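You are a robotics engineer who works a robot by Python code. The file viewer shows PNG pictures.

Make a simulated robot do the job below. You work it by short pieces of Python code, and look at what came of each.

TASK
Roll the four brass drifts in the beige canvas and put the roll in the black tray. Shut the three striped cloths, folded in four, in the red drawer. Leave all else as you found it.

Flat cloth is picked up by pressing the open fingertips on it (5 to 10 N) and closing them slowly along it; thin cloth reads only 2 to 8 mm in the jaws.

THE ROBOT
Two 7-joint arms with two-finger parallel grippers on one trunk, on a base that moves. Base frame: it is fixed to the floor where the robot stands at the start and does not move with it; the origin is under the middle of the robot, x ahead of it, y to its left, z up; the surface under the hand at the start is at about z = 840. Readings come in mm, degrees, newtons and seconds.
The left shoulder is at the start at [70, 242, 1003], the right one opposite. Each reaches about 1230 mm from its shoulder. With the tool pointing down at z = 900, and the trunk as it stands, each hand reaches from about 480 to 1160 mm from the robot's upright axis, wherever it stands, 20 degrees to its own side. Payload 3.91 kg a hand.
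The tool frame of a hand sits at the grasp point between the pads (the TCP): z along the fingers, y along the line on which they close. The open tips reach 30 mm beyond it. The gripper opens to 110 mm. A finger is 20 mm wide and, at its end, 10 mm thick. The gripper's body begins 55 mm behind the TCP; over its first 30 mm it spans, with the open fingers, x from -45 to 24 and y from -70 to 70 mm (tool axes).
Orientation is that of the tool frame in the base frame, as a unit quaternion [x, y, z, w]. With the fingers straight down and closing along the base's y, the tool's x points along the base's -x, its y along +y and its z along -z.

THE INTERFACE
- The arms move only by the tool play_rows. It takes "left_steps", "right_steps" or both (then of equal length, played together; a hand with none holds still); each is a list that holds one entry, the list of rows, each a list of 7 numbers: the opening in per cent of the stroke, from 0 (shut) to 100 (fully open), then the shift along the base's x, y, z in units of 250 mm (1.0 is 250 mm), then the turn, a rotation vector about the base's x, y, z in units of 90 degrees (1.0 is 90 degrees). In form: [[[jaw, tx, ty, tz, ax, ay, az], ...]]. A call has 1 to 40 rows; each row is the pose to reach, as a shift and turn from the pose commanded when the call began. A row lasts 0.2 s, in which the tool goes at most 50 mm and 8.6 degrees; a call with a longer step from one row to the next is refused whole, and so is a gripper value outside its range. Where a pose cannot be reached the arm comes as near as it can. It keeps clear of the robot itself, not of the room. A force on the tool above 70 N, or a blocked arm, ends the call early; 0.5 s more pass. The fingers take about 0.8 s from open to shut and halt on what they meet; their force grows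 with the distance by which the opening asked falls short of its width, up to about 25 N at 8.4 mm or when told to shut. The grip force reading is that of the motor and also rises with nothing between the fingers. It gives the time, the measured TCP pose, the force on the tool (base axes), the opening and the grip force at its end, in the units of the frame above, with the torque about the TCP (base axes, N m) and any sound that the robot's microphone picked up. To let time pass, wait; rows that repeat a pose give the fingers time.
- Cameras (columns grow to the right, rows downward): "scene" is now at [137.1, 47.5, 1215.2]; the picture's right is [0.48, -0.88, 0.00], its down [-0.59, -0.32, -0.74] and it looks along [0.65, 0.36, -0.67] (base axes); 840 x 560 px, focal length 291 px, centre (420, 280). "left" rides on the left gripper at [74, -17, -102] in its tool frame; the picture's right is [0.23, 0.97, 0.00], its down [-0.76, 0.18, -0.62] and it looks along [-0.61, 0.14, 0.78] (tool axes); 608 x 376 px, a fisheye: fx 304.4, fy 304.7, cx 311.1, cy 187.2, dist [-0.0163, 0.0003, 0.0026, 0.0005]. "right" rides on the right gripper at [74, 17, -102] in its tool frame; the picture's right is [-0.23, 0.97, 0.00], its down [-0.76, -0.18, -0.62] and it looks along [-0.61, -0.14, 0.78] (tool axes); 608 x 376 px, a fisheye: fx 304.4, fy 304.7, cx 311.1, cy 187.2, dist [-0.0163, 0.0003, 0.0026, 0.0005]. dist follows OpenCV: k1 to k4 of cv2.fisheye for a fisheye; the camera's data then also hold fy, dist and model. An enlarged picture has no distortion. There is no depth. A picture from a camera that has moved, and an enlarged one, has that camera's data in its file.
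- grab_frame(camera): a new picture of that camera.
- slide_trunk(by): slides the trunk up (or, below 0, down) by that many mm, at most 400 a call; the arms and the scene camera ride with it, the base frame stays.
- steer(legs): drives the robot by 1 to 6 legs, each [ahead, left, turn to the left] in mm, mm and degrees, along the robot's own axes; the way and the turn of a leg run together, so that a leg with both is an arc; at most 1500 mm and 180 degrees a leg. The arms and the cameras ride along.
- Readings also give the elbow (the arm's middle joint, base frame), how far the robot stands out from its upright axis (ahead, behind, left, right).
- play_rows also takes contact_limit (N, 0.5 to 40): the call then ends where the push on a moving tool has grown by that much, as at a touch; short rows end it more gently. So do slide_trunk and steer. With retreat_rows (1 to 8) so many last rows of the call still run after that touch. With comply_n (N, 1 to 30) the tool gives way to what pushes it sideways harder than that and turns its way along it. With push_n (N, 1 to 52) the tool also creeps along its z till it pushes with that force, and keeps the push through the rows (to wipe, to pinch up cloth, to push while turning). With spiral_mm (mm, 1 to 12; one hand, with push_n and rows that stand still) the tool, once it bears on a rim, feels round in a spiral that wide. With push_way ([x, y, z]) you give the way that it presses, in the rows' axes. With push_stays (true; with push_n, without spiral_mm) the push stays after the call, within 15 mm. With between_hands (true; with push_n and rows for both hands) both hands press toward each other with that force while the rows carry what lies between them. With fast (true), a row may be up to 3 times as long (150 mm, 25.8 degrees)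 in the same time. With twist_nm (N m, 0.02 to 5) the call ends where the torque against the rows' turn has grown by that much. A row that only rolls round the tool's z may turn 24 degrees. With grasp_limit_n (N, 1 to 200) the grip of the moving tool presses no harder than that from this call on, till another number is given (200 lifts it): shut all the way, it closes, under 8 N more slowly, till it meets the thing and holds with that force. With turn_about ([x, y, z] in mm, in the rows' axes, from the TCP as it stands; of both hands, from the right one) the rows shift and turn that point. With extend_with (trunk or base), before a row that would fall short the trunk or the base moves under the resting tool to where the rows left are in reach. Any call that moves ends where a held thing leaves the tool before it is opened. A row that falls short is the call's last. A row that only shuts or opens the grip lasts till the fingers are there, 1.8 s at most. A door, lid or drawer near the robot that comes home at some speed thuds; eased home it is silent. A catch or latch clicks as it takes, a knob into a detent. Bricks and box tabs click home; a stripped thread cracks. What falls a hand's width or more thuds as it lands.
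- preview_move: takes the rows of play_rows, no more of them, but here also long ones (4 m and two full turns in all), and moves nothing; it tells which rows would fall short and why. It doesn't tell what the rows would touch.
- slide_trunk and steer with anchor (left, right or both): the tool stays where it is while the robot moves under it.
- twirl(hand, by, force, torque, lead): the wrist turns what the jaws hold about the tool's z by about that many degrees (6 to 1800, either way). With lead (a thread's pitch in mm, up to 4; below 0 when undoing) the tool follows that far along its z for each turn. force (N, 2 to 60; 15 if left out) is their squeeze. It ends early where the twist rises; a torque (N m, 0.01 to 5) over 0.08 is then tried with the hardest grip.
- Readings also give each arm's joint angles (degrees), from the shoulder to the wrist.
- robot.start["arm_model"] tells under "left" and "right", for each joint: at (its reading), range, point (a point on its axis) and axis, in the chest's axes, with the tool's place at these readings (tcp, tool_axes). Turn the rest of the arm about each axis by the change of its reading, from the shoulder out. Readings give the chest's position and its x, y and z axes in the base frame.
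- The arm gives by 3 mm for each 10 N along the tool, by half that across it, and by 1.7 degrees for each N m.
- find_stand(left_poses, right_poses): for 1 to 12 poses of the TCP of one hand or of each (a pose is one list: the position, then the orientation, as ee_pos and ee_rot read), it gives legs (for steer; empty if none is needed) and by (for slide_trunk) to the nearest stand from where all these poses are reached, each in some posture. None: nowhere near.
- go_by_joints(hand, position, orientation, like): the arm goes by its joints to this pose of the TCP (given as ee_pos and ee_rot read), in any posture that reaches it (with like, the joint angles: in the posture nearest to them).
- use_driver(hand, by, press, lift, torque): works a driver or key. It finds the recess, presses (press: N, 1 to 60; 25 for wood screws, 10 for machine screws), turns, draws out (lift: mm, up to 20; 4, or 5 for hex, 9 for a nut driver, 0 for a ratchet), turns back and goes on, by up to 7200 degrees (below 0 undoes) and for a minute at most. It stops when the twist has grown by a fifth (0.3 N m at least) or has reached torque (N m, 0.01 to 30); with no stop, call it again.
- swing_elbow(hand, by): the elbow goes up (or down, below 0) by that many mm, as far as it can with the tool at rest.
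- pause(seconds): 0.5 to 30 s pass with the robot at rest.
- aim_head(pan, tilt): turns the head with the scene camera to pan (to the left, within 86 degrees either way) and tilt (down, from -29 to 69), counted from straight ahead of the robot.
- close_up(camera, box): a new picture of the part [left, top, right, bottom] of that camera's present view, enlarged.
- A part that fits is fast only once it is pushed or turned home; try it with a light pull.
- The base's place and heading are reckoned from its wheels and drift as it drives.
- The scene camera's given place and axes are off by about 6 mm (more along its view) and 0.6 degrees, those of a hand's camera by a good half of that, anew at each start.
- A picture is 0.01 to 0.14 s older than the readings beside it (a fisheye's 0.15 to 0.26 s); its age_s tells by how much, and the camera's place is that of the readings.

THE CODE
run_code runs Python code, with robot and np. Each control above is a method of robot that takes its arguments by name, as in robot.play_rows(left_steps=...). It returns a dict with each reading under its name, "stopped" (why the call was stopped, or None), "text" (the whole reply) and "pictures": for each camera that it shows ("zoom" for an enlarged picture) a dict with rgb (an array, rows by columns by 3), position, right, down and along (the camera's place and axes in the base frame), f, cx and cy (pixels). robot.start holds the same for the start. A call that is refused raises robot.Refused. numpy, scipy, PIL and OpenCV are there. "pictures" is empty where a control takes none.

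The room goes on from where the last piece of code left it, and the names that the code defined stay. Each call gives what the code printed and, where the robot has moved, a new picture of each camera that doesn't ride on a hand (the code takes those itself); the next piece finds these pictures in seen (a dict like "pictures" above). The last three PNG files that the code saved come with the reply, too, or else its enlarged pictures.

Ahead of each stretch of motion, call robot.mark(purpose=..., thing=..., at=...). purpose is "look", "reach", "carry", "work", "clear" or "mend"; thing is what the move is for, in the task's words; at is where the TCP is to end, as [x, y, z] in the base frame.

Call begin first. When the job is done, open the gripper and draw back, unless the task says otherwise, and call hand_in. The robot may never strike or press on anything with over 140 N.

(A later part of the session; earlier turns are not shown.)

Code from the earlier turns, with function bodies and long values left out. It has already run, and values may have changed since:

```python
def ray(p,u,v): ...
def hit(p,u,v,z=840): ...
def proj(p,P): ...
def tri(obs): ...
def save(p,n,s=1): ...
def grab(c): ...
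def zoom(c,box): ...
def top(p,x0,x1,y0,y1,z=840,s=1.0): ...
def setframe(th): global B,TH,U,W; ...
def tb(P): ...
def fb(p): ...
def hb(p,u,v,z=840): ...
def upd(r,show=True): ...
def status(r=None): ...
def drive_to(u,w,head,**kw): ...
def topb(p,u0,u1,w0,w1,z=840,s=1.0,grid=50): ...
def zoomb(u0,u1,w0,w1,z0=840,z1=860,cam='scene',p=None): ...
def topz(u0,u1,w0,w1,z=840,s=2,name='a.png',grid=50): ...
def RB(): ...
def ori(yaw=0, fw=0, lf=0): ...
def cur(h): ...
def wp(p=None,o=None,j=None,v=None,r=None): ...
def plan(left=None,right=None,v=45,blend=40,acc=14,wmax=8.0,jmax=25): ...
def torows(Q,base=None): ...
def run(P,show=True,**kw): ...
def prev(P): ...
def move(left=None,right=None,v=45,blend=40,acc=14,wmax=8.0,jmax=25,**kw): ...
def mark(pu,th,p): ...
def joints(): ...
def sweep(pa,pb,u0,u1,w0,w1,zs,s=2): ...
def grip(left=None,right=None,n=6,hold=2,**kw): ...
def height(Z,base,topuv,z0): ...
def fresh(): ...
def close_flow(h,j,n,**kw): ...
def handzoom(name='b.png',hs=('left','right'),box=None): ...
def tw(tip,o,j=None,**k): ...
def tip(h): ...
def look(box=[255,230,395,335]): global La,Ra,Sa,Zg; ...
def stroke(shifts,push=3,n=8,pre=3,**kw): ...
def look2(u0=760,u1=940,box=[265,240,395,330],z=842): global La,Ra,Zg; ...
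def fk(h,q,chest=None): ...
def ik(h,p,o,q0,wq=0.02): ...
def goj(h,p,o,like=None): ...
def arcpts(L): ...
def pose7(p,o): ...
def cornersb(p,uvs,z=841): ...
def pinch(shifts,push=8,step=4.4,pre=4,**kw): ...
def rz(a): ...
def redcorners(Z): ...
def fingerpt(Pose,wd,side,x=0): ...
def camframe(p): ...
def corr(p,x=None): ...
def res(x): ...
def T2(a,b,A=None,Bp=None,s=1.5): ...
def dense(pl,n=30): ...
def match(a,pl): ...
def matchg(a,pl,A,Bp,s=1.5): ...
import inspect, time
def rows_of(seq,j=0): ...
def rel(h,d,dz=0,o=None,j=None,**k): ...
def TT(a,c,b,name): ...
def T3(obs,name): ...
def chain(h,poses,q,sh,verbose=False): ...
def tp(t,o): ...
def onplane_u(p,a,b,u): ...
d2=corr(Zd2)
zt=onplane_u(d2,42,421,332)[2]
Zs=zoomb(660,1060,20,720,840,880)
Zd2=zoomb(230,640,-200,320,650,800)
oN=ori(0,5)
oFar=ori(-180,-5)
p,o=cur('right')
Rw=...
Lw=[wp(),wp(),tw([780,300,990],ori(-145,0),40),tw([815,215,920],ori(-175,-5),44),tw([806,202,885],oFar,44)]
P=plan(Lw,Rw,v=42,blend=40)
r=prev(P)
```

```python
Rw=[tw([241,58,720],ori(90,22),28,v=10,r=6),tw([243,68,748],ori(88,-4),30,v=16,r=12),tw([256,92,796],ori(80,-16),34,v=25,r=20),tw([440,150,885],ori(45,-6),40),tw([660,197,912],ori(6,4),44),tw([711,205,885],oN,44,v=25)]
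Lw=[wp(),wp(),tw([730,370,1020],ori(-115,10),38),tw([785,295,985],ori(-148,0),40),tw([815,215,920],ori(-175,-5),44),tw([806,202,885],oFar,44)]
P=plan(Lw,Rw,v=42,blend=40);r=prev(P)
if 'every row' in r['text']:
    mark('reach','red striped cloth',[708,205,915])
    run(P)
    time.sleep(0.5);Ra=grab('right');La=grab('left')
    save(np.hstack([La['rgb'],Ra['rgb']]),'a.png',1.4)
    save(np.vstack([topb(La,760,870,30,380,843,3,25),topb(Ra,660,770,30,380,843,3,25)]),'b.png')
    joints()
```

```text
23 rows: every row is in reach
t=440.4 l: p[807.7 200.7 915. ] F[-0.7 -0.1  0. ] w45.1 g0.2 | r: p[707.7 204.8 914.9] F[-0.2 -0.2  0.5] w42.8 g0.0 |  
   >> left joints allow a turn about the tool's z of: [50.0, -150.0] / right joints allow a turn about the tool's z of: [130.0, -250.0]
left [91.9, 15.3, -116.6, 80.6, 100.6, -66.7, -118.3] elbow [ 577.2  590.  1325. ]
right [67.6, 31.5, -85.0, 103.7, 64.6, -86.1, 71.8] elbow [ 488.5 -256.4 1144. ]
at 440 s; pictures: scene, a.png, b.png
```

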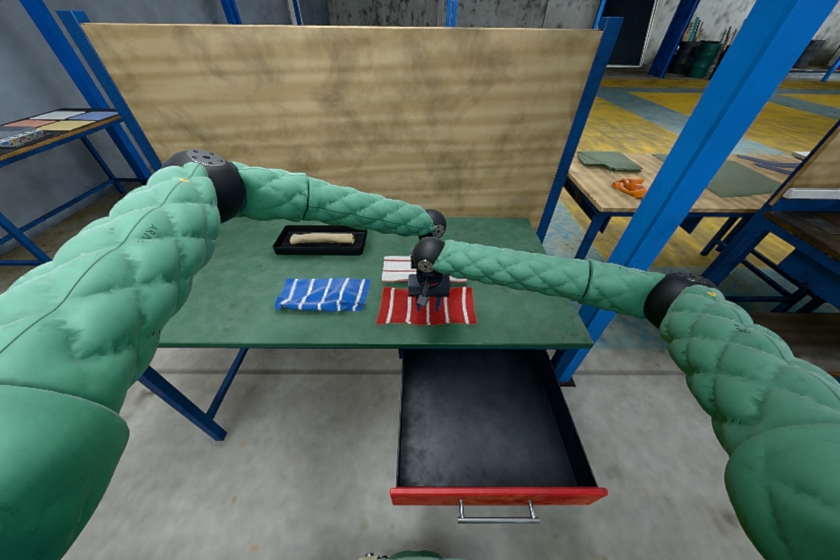

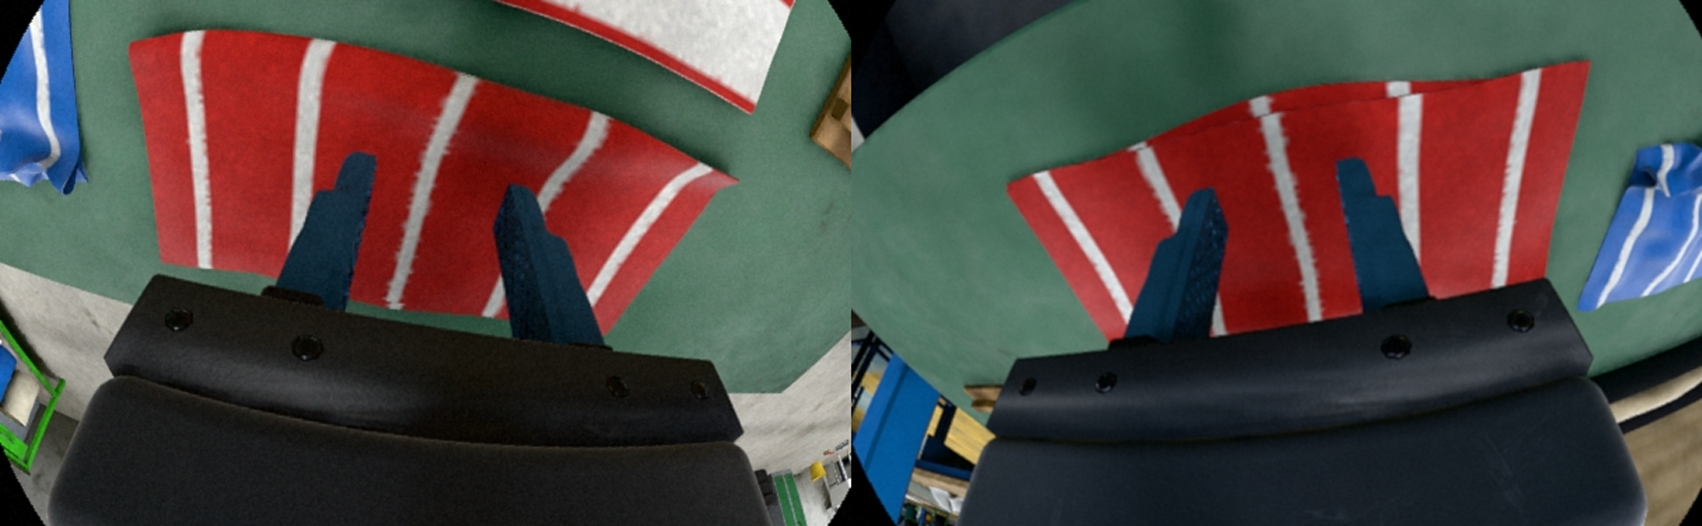

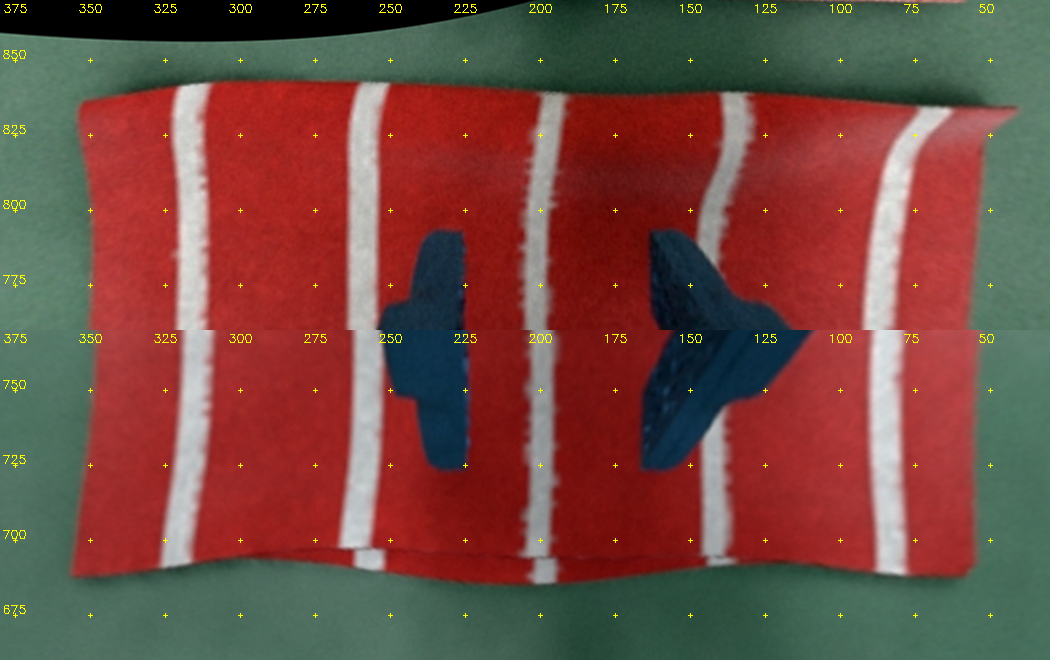

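```python
mark('reach','red striped cloth',[713,206,874])
P=plan(left=[tw([808,202.5,846],oFar,44)],right=[tw([716,206,846],oN,44)],v=14);r=prev(P)
if 'every row' in r['text']:
    run(P)
    mark('work','red striped cloth',[713,206,872])
    pinch({'left':[0,0,0],'right':[0,0,0]},push=8)
    fresh();handzoom('a.png');Zs=zoomb(660,860,30,380,840,880);save(Zs,'b.png')
```

```text
4 rows: every row is in reach
t=443.0 l: p[812.  202.4 875.8] F[-0.5 -0.   0.2] w42.1 g0.1 | r: p[714.1 205.3 875.4] F[-0.6 -0.1  0.4] w42.8 g0.0 |  
   >> left joints allow a turn about the tool's z of: [50.0, -150.0] / right joints allow a turn about the tool's z of: [140.0, -250.0]
t=448.2 l: p[811.3 201.8 871.7] F[-0.5  1.2  7.9] w2.2 g25.0 | r: p[715.  206.1 873.3] F[-0.7 -0.9  7.6] w2.4 g21.5 |  
   >> left joints allow a turn about the tool's z of: [50.0, -150.0] / right joints allow a turn about the tool's z of: [140.0, -170.0]
at 448 s; pictures: scene, a.png, b.png
```

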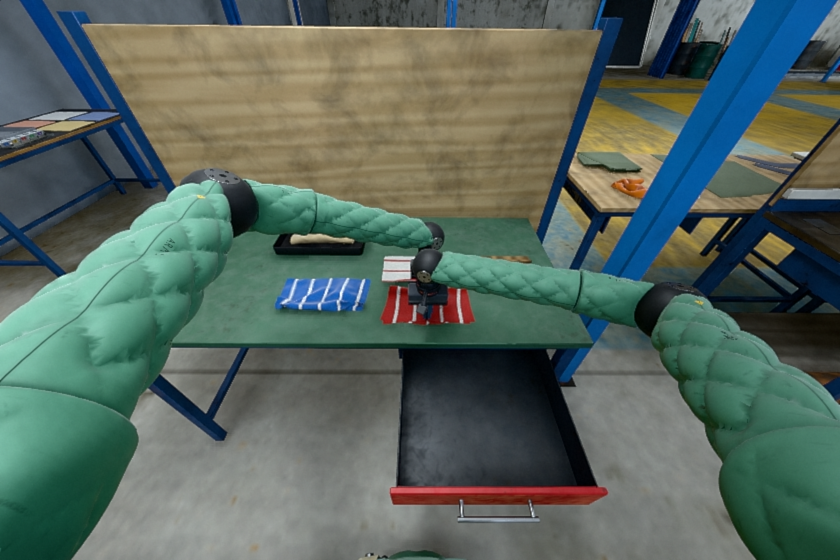

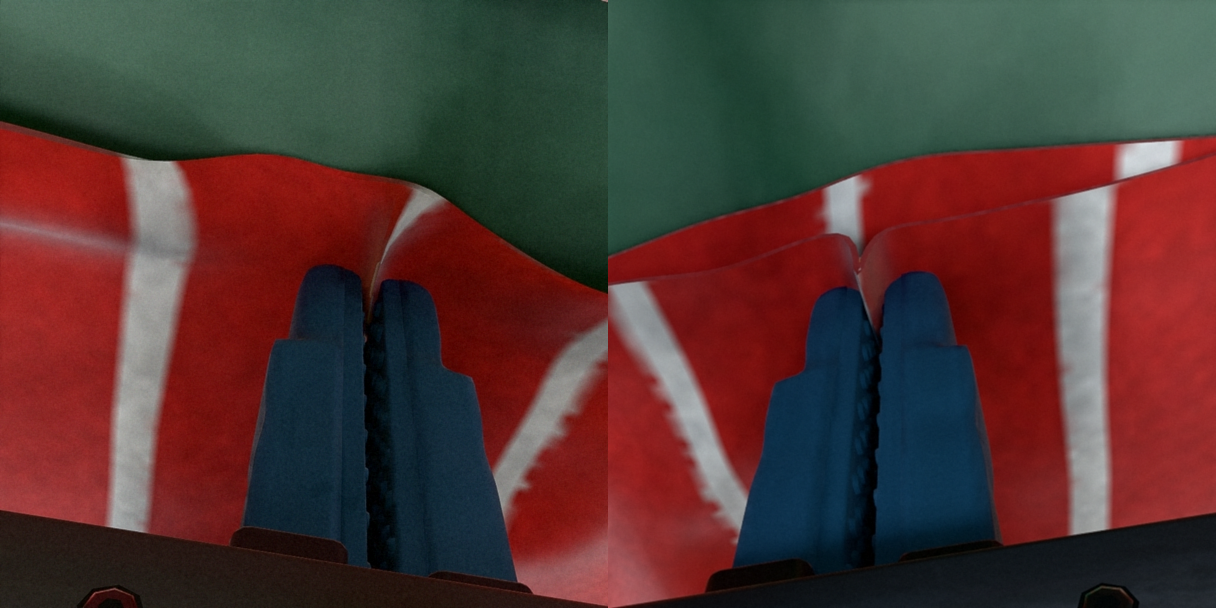

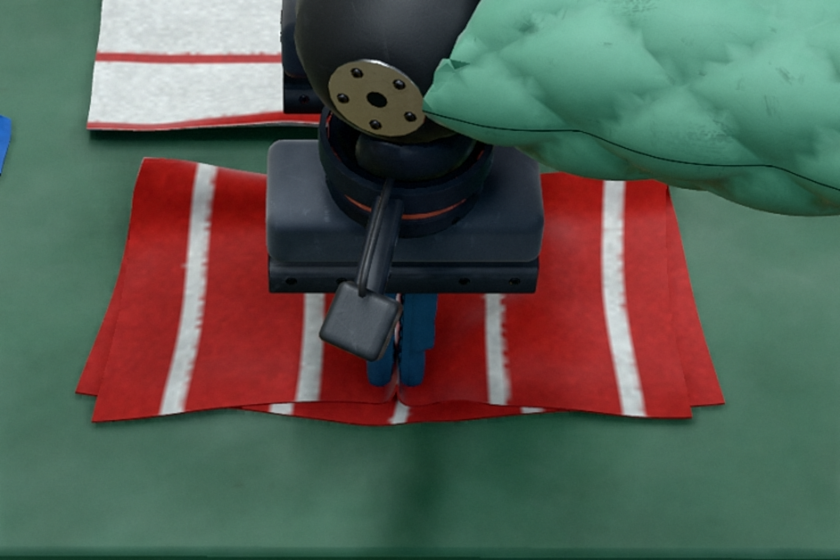

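```python
Ra=grab('right');La=grab('left')
save(np.vstack([topb(La,780,870,100,310,845,5,10),topb(Ra,665,750,100,310,842,5,10)]),'a.png')
save(np.hstack([La['rgb'],Ra['rgb']]),'b.png',1.4)
print(tip('left'),tip('right'))
```

```text
[808.6 201.8 841.8] [717.5 206.2 843.4]
at 448 s; pictures: a.png, b.png
```

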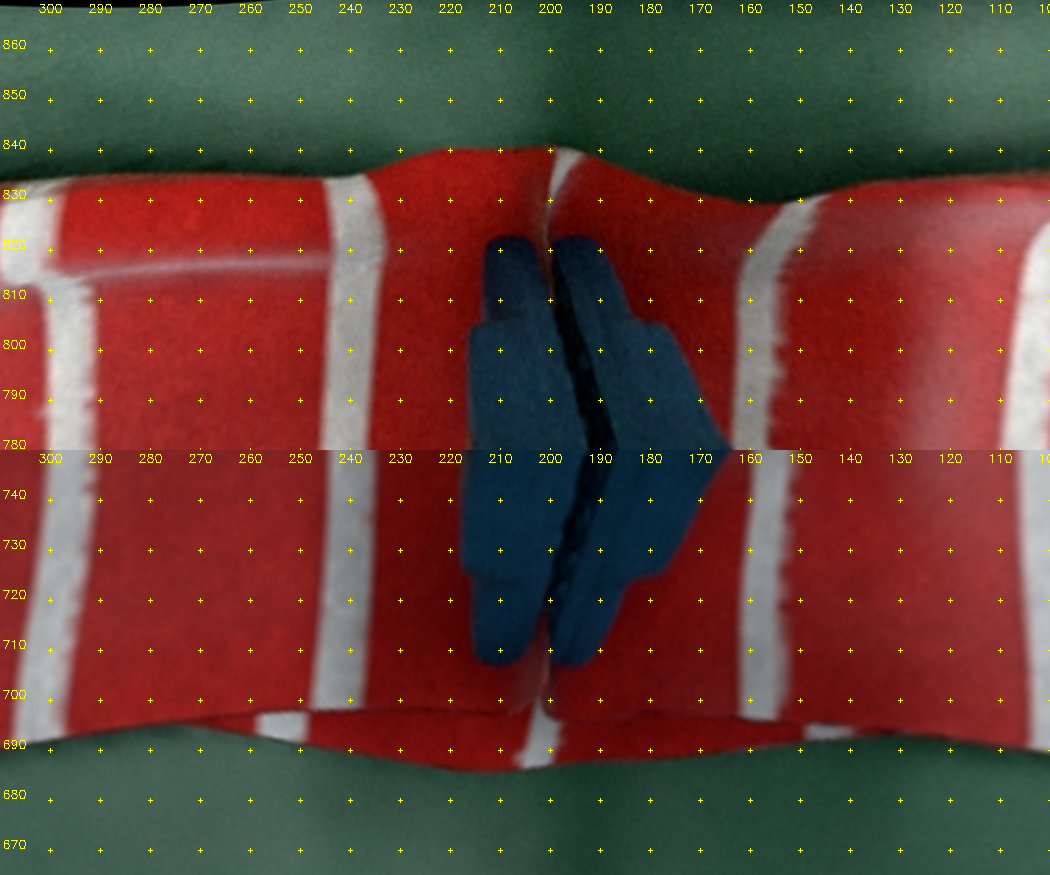

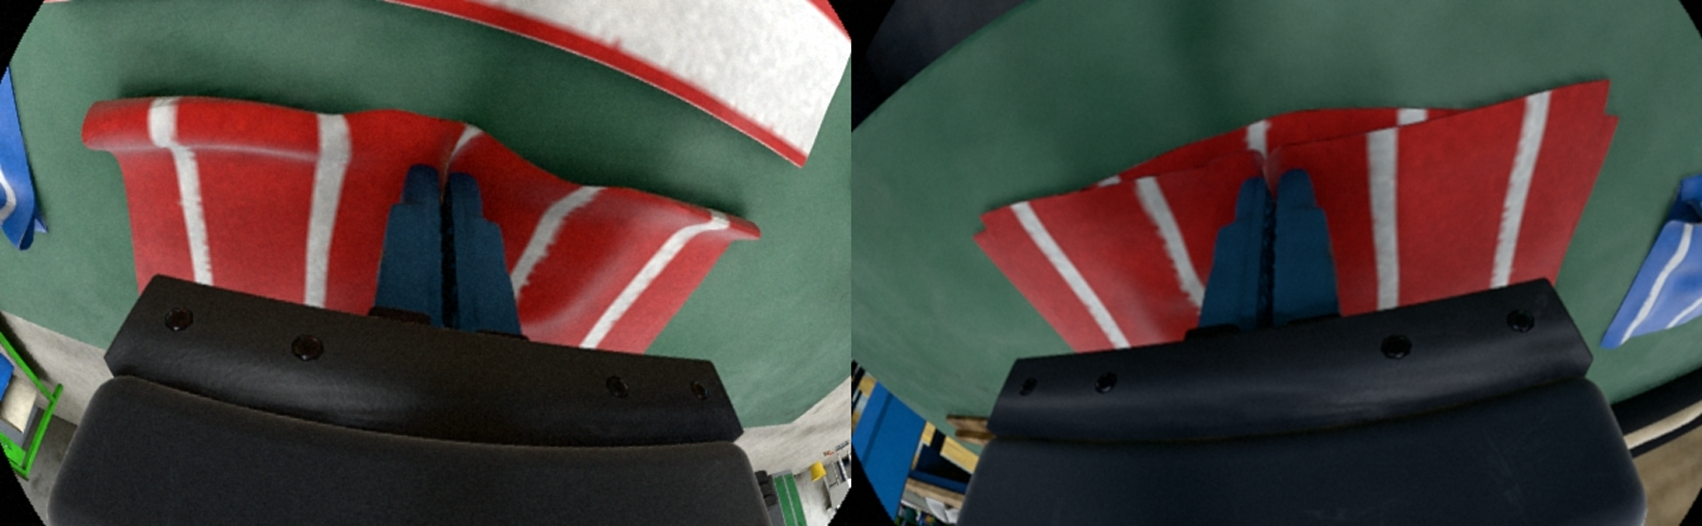

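```python
pl=cur('left')[0];pr=cur('right')[0]
mark('mend','red striped cloth',[699,206,875])
move(left=[wp(pl+[1,0,6],r=3),wp(pl+[10,0,6.5])],right=[wp(pr+[1,0,6],r=3),wp(pr+[10,0,6.5])],v=7)
oN2=ori(0,8)
move(right=[wp(cur('right')[0]+[0,0,1],None,44,r=0)],jmax=14)
fresh();Ra0=grab('right')
move(right=[tw([712,206,851],oN2,44,r=5),tw([703,206,846.5],oN2,44)],v=9)
fresh();Ra=grab('right')
save(np.vstack([topb(Ra0,665,750,100,310,842,5,10),topb(Ra,665,750,100,310,842,5,10)]),'a.png')
save(zoom('right',[200,40,420,200]),'b.png',1.3);print(tip('right'))
```

```text
t=449.8 l: p[820.9 202.2 874.4] F[-0.9  0.   0. ] w2.2 g25.0 | r: p[724.1 206.  875.9] F[ 0.1 -0.4  0.2] w2.4 g21.8 |  
   >> left joints allow a turn about the tool's z of: [50.0, -150.0] / right joints allow a turn about the tool's z of: [140.0, -180.0]
t=452.8 l: p[821.  202.2 874.2] F[-0.6 -0.1  0. ] w2.2 g25.1 | r: p[724.5 206.5 877. ] F[-0.3 -0.3  0.4] w44.8 g0.2 |  
   >> right joints allow a turn about the tool's z of: [140.0, -170.0]
t=454.1 l: p[821.  202.2 874.2] F[-0.7 -0.2  0. ] w2.2 g25.5 | r: p[698.6 205.2 875.8] F[-0.2 -0.6  0.4] w44.8 g0.1 |  
   >> right joints allow a turn about the tool's z of: [150.0, -250.0]
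[702.9 205.2 846.1]
at 454 s; pictures: scene, a.png, b.png
```

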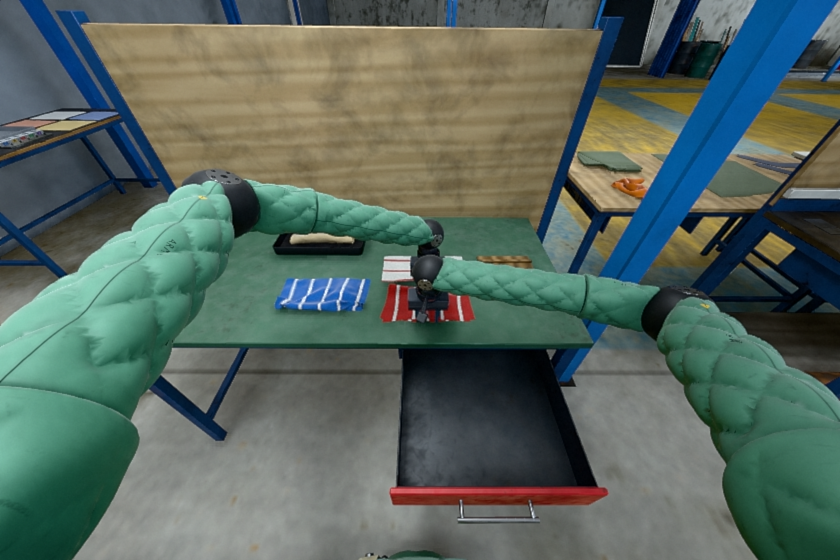

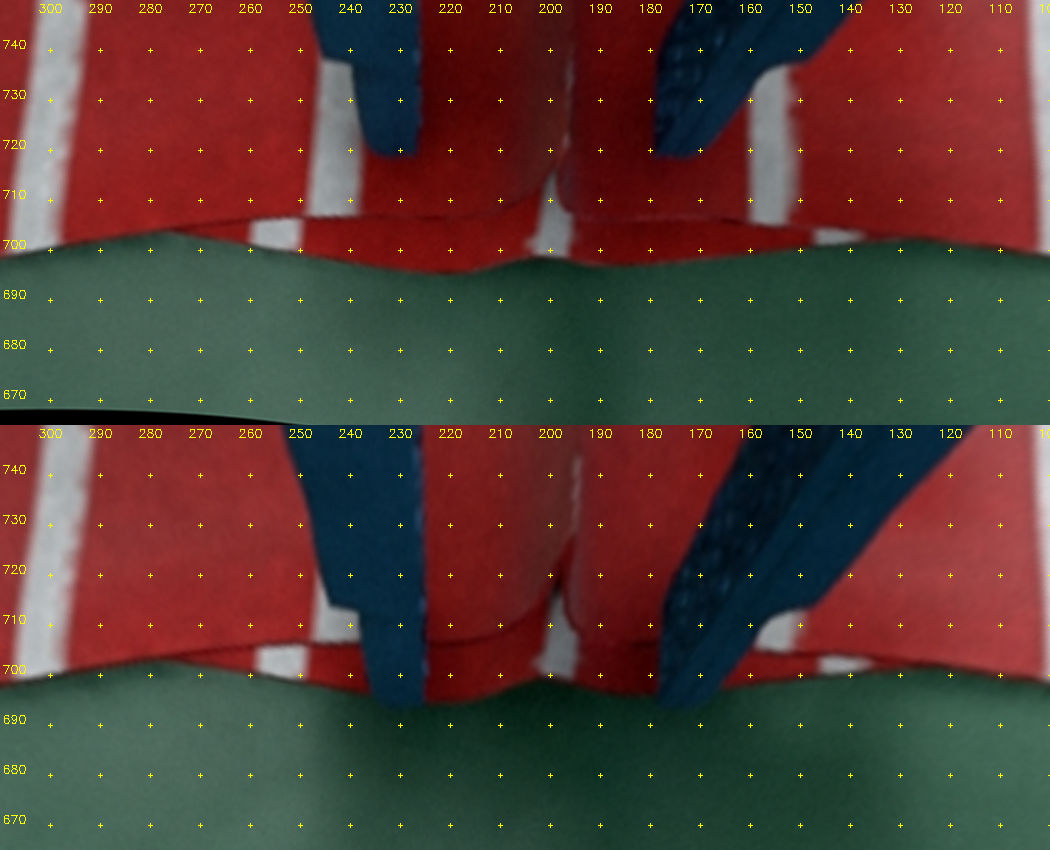

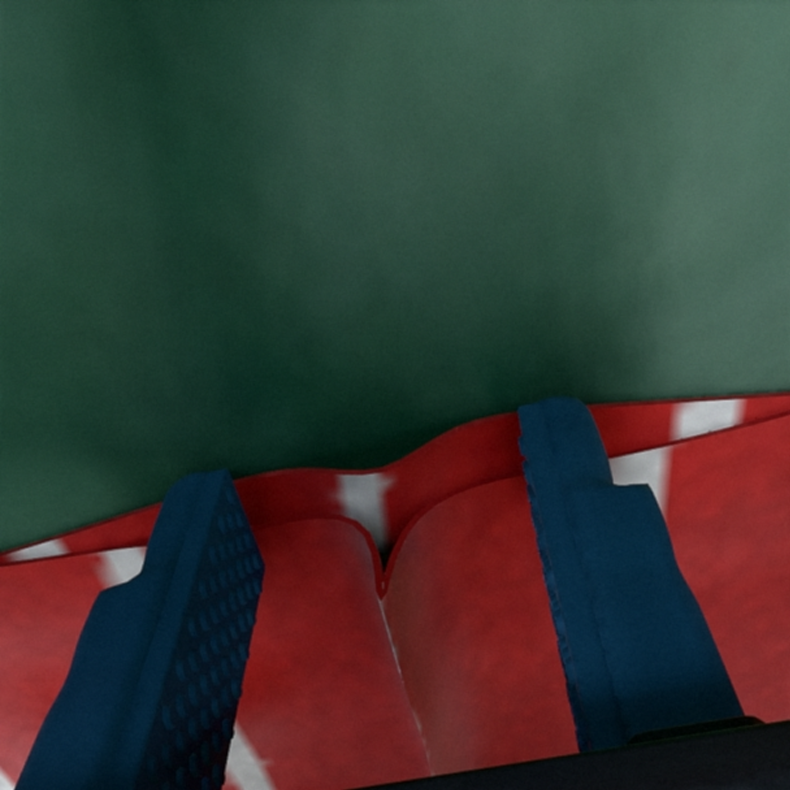

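```python
oN2=ori(0,13)
mark('mend','red striped cloth',[701,203,874])
move(right=[tw([708,203,846],oN2,35)],v=8)
pinch({'right':[0,0,0]},push=8)
fresh();Ra=grab('right')
save(zoom('right',[220,50,400,190]),'b.png',1.3);print(tip('right'))
Zs=zoomb(660,860,30,380,840,880);save(Zs,'c.png')
```

```text
t=454.9 l: p[820.9 202.2 874.4] F[-0.6 -0.1  0.2] w2.2 g25.3 | r: p[701.1 203.  876.2] F[-0.4 -0.1  0.5] w34.9 g0.1 |  
   >> right joints allow a turn about the tool's z of: [150.0, -270.0]
t=459.1 l: p[820.8 202.3 874.3] F[-0.8 -0.   0.2] w2.2 g25.1 | r: p[702.8 204.4 873.2] F[-0.7  1.4  8.3] w3.6 g22.5 |  
   >> right joints allow a turn about the tool's z of: [150.0, -270.0]
[709.4 204.3 843.9]
at 459 s; pictures: scene, b.png, c.png
```

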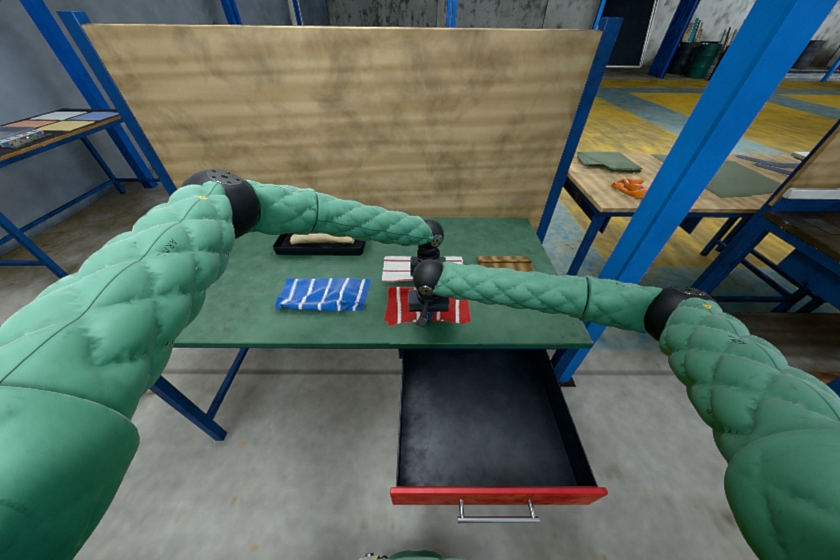

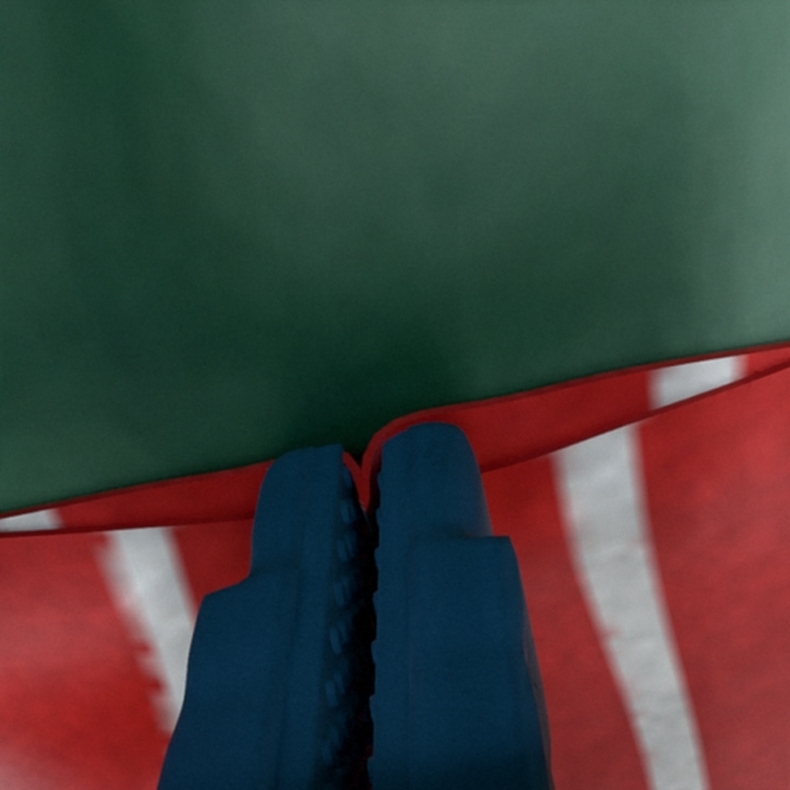

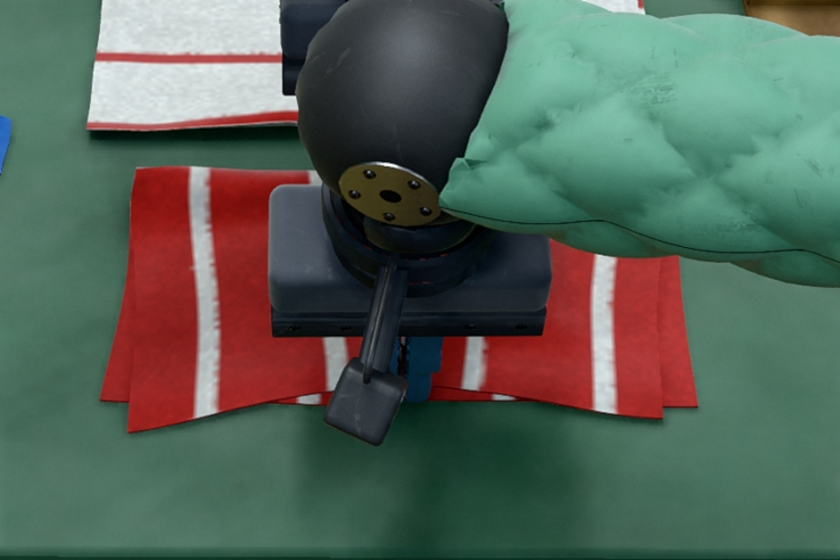

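```python
tl=tip('left');tr=tip('right');print(tl,tr)
oN=ori(0,4);oFar=ori(-180,-2)
mark('work','red striped cloth',[700,204,1030])
P=plan(left=[tw([tl[0]-1,202.5,900],ori(-180,-4)),tw([tl[0]-8,203,1000],oFar)],right=[tw([tr[0],204,902],ori(0,10)),tw([tr[0]-7,203,1002],oN)],v=22,blend=30);prev(P);run(P)
time.sleep(0.8);Ra=grab('right');La=grab('left');Zs=zoomb(680,850,110,300,840,1030)
save(np.hstack([La['rgb'],Ra['rgb']]),'a.png',1.4);save(Zs,'b.png')
```

```text
[818.1 202.2 844.4] [709.4 204.3 843.9]
9 rows: every row is in reach
t=461.4 l: p[ 811.9  203.1 1030.2] F[-0.1 -0.4 -0.7] w2.2 g25.8 | r: p[ 700.1  201.9 1028.9] F[-0.3 -0.6  0.3] w3.6 g21.4 |  
   >> left joints allow a turn about the tool's z of: [50.0, -300.0] / right joints allow a turn about the tool's z of: [110.0, -240.0]
at 462 s; pictures: scene, a.png, b.png
```

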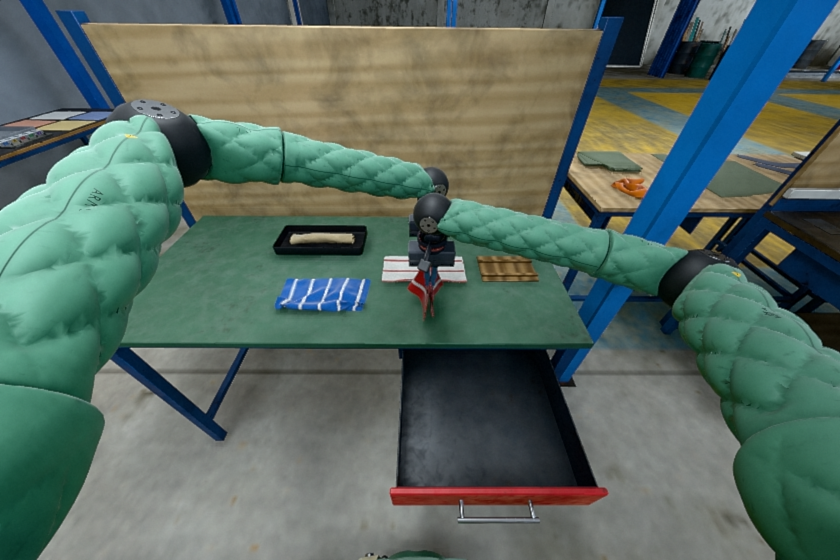

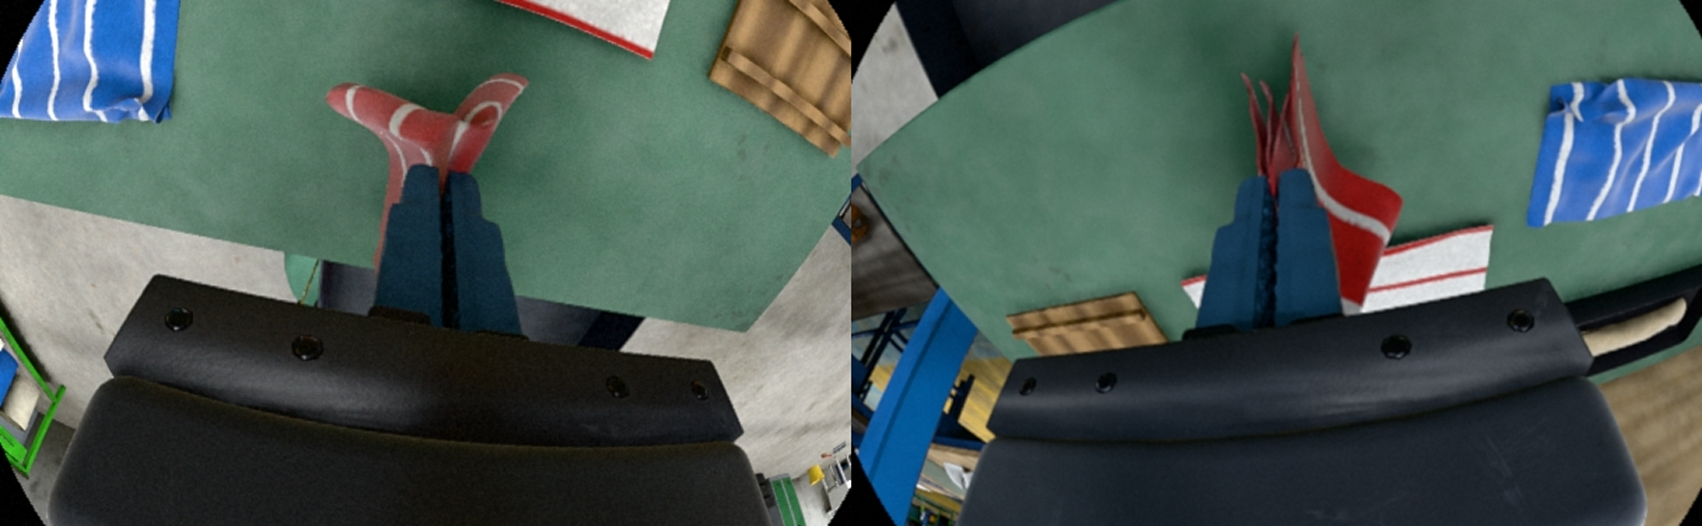

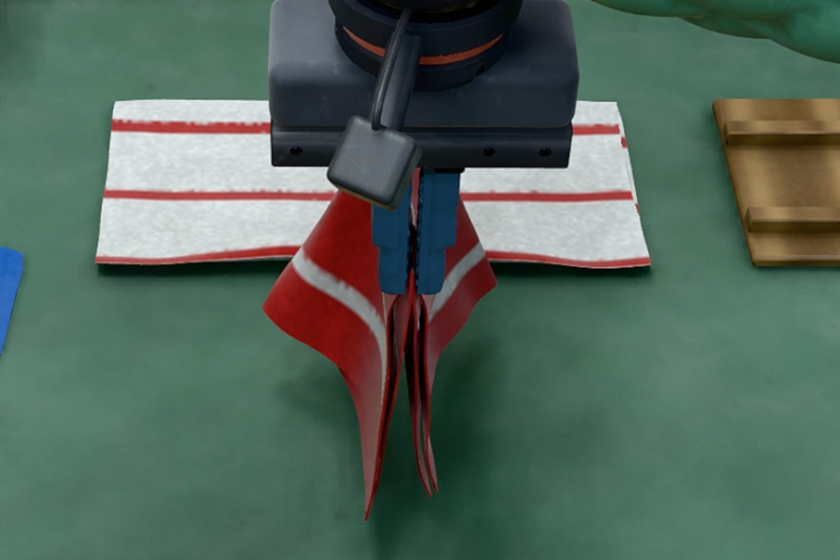

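```python
sp=tip('left')[0]-tip('right')[0];print(sp)
def pair(uf,w,z,lf=0,sp=None,oa=(-2,4),**k):
    return tw([uf,w,z],ori(-180,oa[0],lf),**k),tw([uf-sp,w,z],ori(0,oa[1],lf),**k)
def pairs(pts,sp,oa=(-2,4)):
    L=[];Rr=[]
    for q in pts:
        a,b=pair(*q[:4],sp=sp,oa=oa,**(q[4] if len(q)>4 else {}));L.append(a);Rr.append(b)
    return L,Rr
Lw,Rw=pairs([(560,212,1000,0),(503,215,930,0),(503,215,815,0,dict(v=22))],sp)
P=plan(Lw,Rw,v=32,blend=45);r=prev(P)
if 'every row' in r['text']:
    mark('carry','red striped cloth',[395,215,845])
    run(P)
    time.sleep(0.8);Ra=grab('right');La=grab('left');Zs=zoomb(300,620,0,330,660,830)
    save(np.hstack([La['rgb'],Ra['rgb']]),'a.png',1.4);save(Zs,'b.png');joints()
```

```text
108.59120948921714
18 rows: every row is in reach
t=466.7 l: p[502.9 215.  844.8] F[-0.8 -0.4  0. ] w2.2 g25.1 | r: p[391.7 215.3 845.2] F[-0.1 -0.1  0.2] w3.6 g21.3 |  
   >> left joints allow a turn about the tool's z of: [100.0, -280.0] / right joints allow a turn about the tool's z of: [100.0, -310.0]
left [90.9, 19.5, -126.2, 118.2, 73.8, -58.0, -77.0] elbow [ 565.8  631.5 1311. ]
right [55.3, 34.5, -96.8, 132.8, 46.8, -91.4, 99.3] elbow [ 423.8 -281.6 1056. ]
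at 468 s; pictures: scene, a.png, b.png
```

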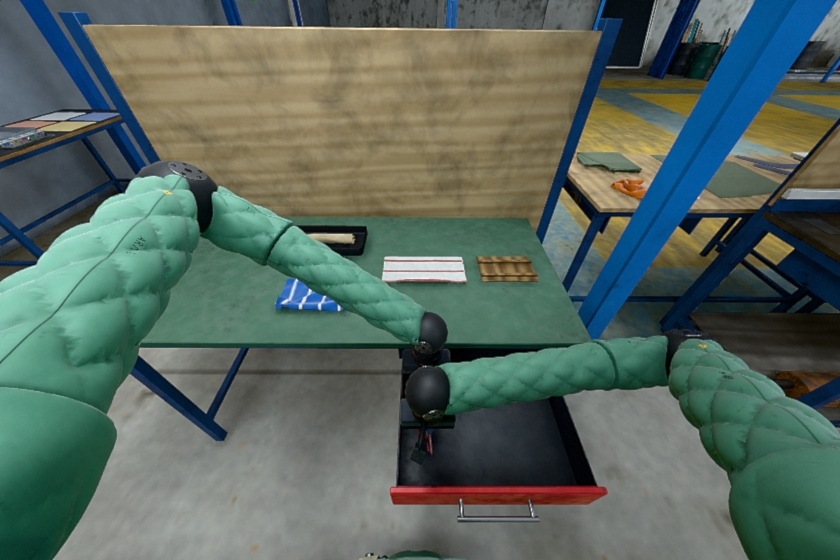

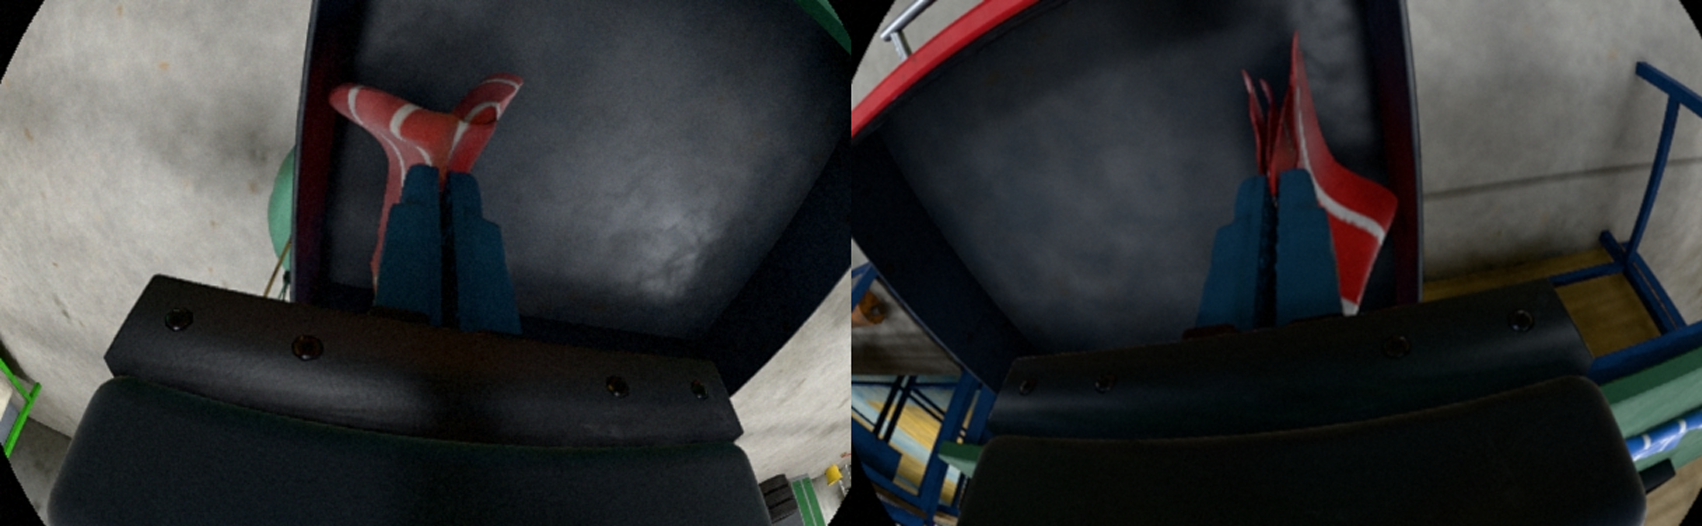

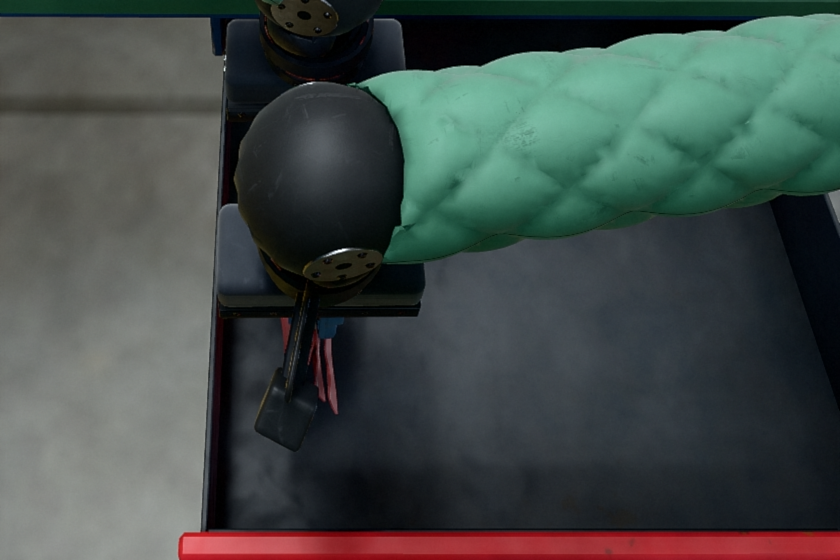

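```python
def bright(p,g=2.2): 
    return (255*(p['rgb']/255.)**(1/g)).astype(np.uint8)
Zl=zoom('left',[440,40,608,300]);Zr=zoom('right',[0,20,200,300])
save(np.hstack([bright(Zl),bright(Zr)]),'a.png',1.2)
save(np.hstack([bright(La),bright(Ra)]),'b.png',1.4)
print(Zl['rgb'].shape,Zr['rgb'].shape)
```

```text
(608, 608, 3) (608, 608, 3)
at 468 s; pictures: a.png, b.png
```

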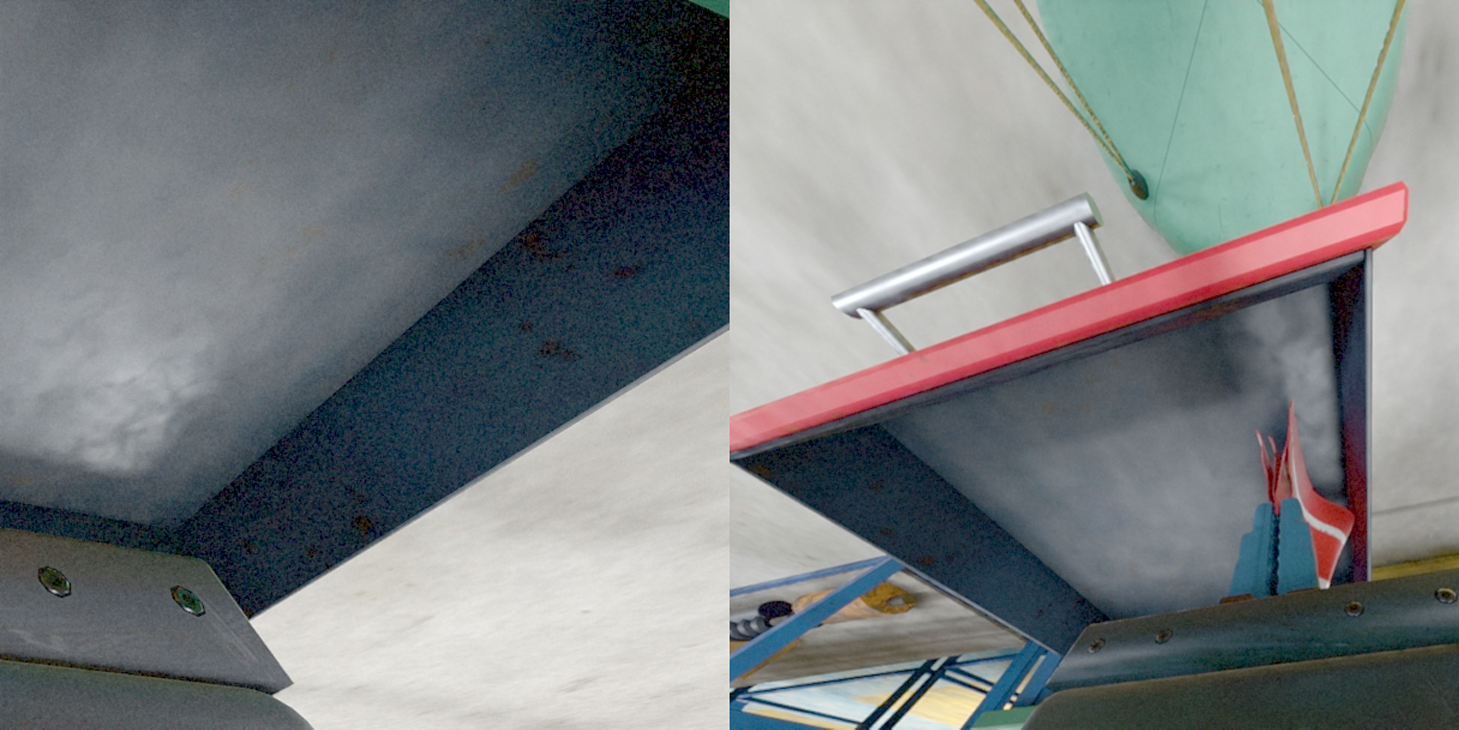

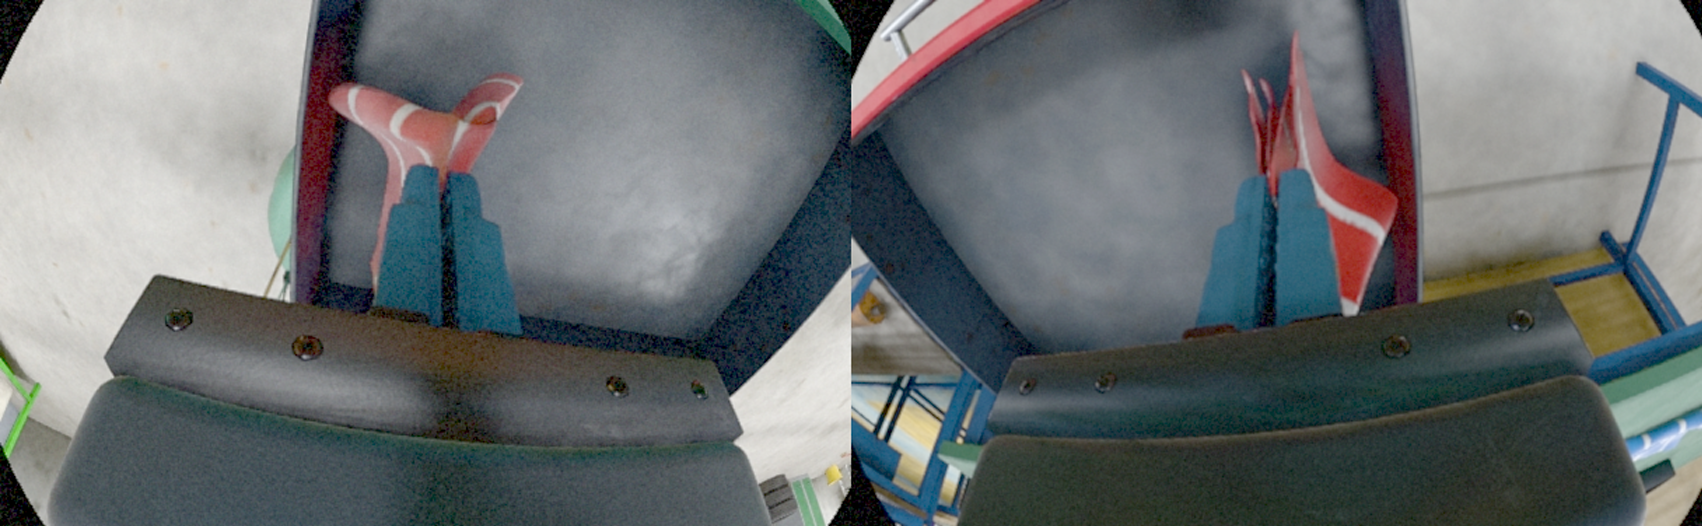

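```python
x0=608*1.2
T3([(Zl,180/1.2,522/1.2),(Zr,(878-x0)/1.2,424/1.2)],'floor front right')
T3([(La,326/1.4,284/1.4),(Zr,(1328-x0)/1.2,282/1.2)],'floor front left')
for z in (655,660,665,670):
    print(z,[np.round(hb(Zl,a/1.2,b/1.2,z)) for a,b in[(180,522),(450,295),(650,120)]],[np.round(hb(Zr,(a-x0)/1.2,b/1.2,z)) for a,b in[(878,424),(1100,612),(1328,282)]],np.round(hb(d2,640,403,z)))
for z in (750,755,760,765):
    print('wall top',z,np.round(hb(Zl,500/1.2,463/1.2,z)),np.round(hb(d2,704,405,z)),np.round(hb(Zr,(1365-x0)/1.2,400/1.2,z)))
print('bench edge',hb(La,800/1.4,3/1.4,840),hb(La,848/1.4,40/1.4,840))
print('panel top',[np.round(hb(Zr,(a-x0)/1.2,b/1.2,770)) for a,b in[(1100,328),(1100,288)]])
save(zoom('left',[440,0,608,120]),'a.png')
```

```text
floor front right [ 296.6 -180.7  651.5] [1.3 1.3]
floor front left [299.2 271.8 667.1] [0.3 0.3]
655 [array([ 301., -174.,  655.]), array([ 538., -181.,  655.]), array([ 635., -180.,  655.])] [array([ 297., -178.,  655.]), array([ 624., -184.,  655.]), array([299., 274., 655.])] [ 374. -170.  655.]
660 [array([ 306., -167.,  660.]), array([ 538., -174.,  660.]), array([ 634., -173.,  660.])] [array([ 297., -171.,  660.]), array([ 619., -176.,  660.]), array([299., 273., 660.])] [ 373. -167.  660.]
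665 [array([ 311., -160.,  665.]), array([ 539., -167.,  665.]), array([ 633., -166.,  665.])] [array([ 297., -164.,  665.]), array([ 614., -169.,  665.]), array([299., 272., 665.])] [ 371. -165.  665.]
670 [array([ 315., -153.,  670.]), array([ 540., -159.,  670.]), array([ 632., -159.,  670.])] [array([ 297., -157.,  670.]), array([ 608., -162.,  670.]), array([299., 272., 670.])] [ 370. -163.  670.]
wall top 750 [ 480. -176.  750.] [ 346. -170.  750.] [361. 278. 750.]
wall top 755 [ 483. -165.  755.] [ 345. -168.  755.] [360. 277. 755.]
wall top 760 [ 485. -155.  760.] [ 343. -165.  760.] [359. 275. 760.]
wall top 765 [ 488. -144.  765.] [ 342. -163.  765.] [357. 274. 765.]
bench edge [613.9 132.6 840. ] [616.4 104.7 840. ]
panel top [array([294., 145., 770.]), array([282., 154., 770.])]
at 468 s; pictures: a.png
```

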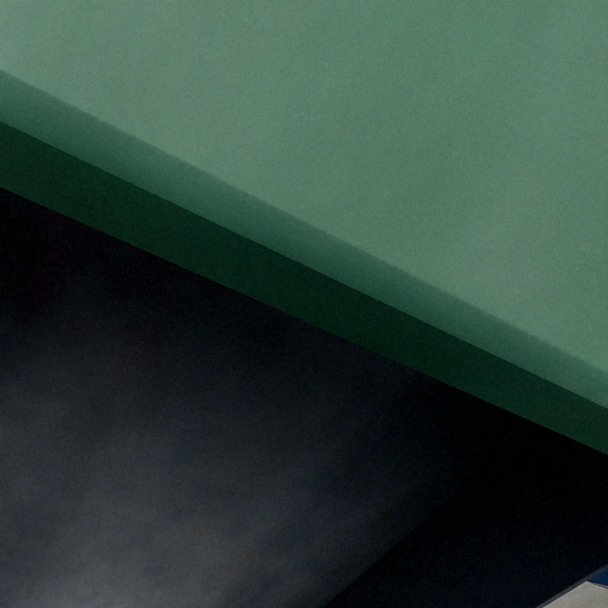

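```python
print(hb(corr(Zs),295,450,950),cur('right')[0])
pts=[(498,95,808,0,dict(v=30,r=15)),(497,74,794,0,dict(v=14,r=8)),(497,51,772,3,dict(v=14,r=10)),(497,-20,768,8,dict(v=15)),(497,-80,735,12,dict(v=15)),(497,-124,694,12,dict(v=12))]
Lw,Rw=pairs(pts,sp)
P=plan(Lw,Rw,v=15,blend=22);r=prev(P)
if 'every row' in r['text']:
    mark('carry','red striped cloth',[387,-130,723])
    run(P)
    time.sleep(0.8);Ra=grab('right');La=grab('left');Zs=zoomb(330,580,-180,120,660,760)
    save(np.hstack([La['rgb'],Ra['rgb']]),'a.png',1.4);save(Zs,'b.png');joints()
```

```text
[287.8 231.6 950. ] [391.7 215.3 845.2]
25 rows: every row is in reach
t=473.1 l: p[ 498.  -130.5  723.7] F[-0.4  0.   0.2] w2.2 g25.0 | r: p[ 386.9 -130.7  723.4] F[-0.3 -0.1  0.3] w3.6 g21.9 |  
   >> left joints allow a turn about the tool's z of: [80.0, -270.0] / right joints allow a turn about the tool's z of: [110.0, -250.0]
left [68.5, -16.6, -115.1, 71.9, 77.5, -78.1, -84.4] elbow [ 512.7  293.  1122. ]
right [49.9, 75.4, -102.9, 125.3, 47.8, -44.6, 63.6] elbow [ 167.2 -518.6 1207. ]
at 473 s; pictures: scene, a.png, b.png
```

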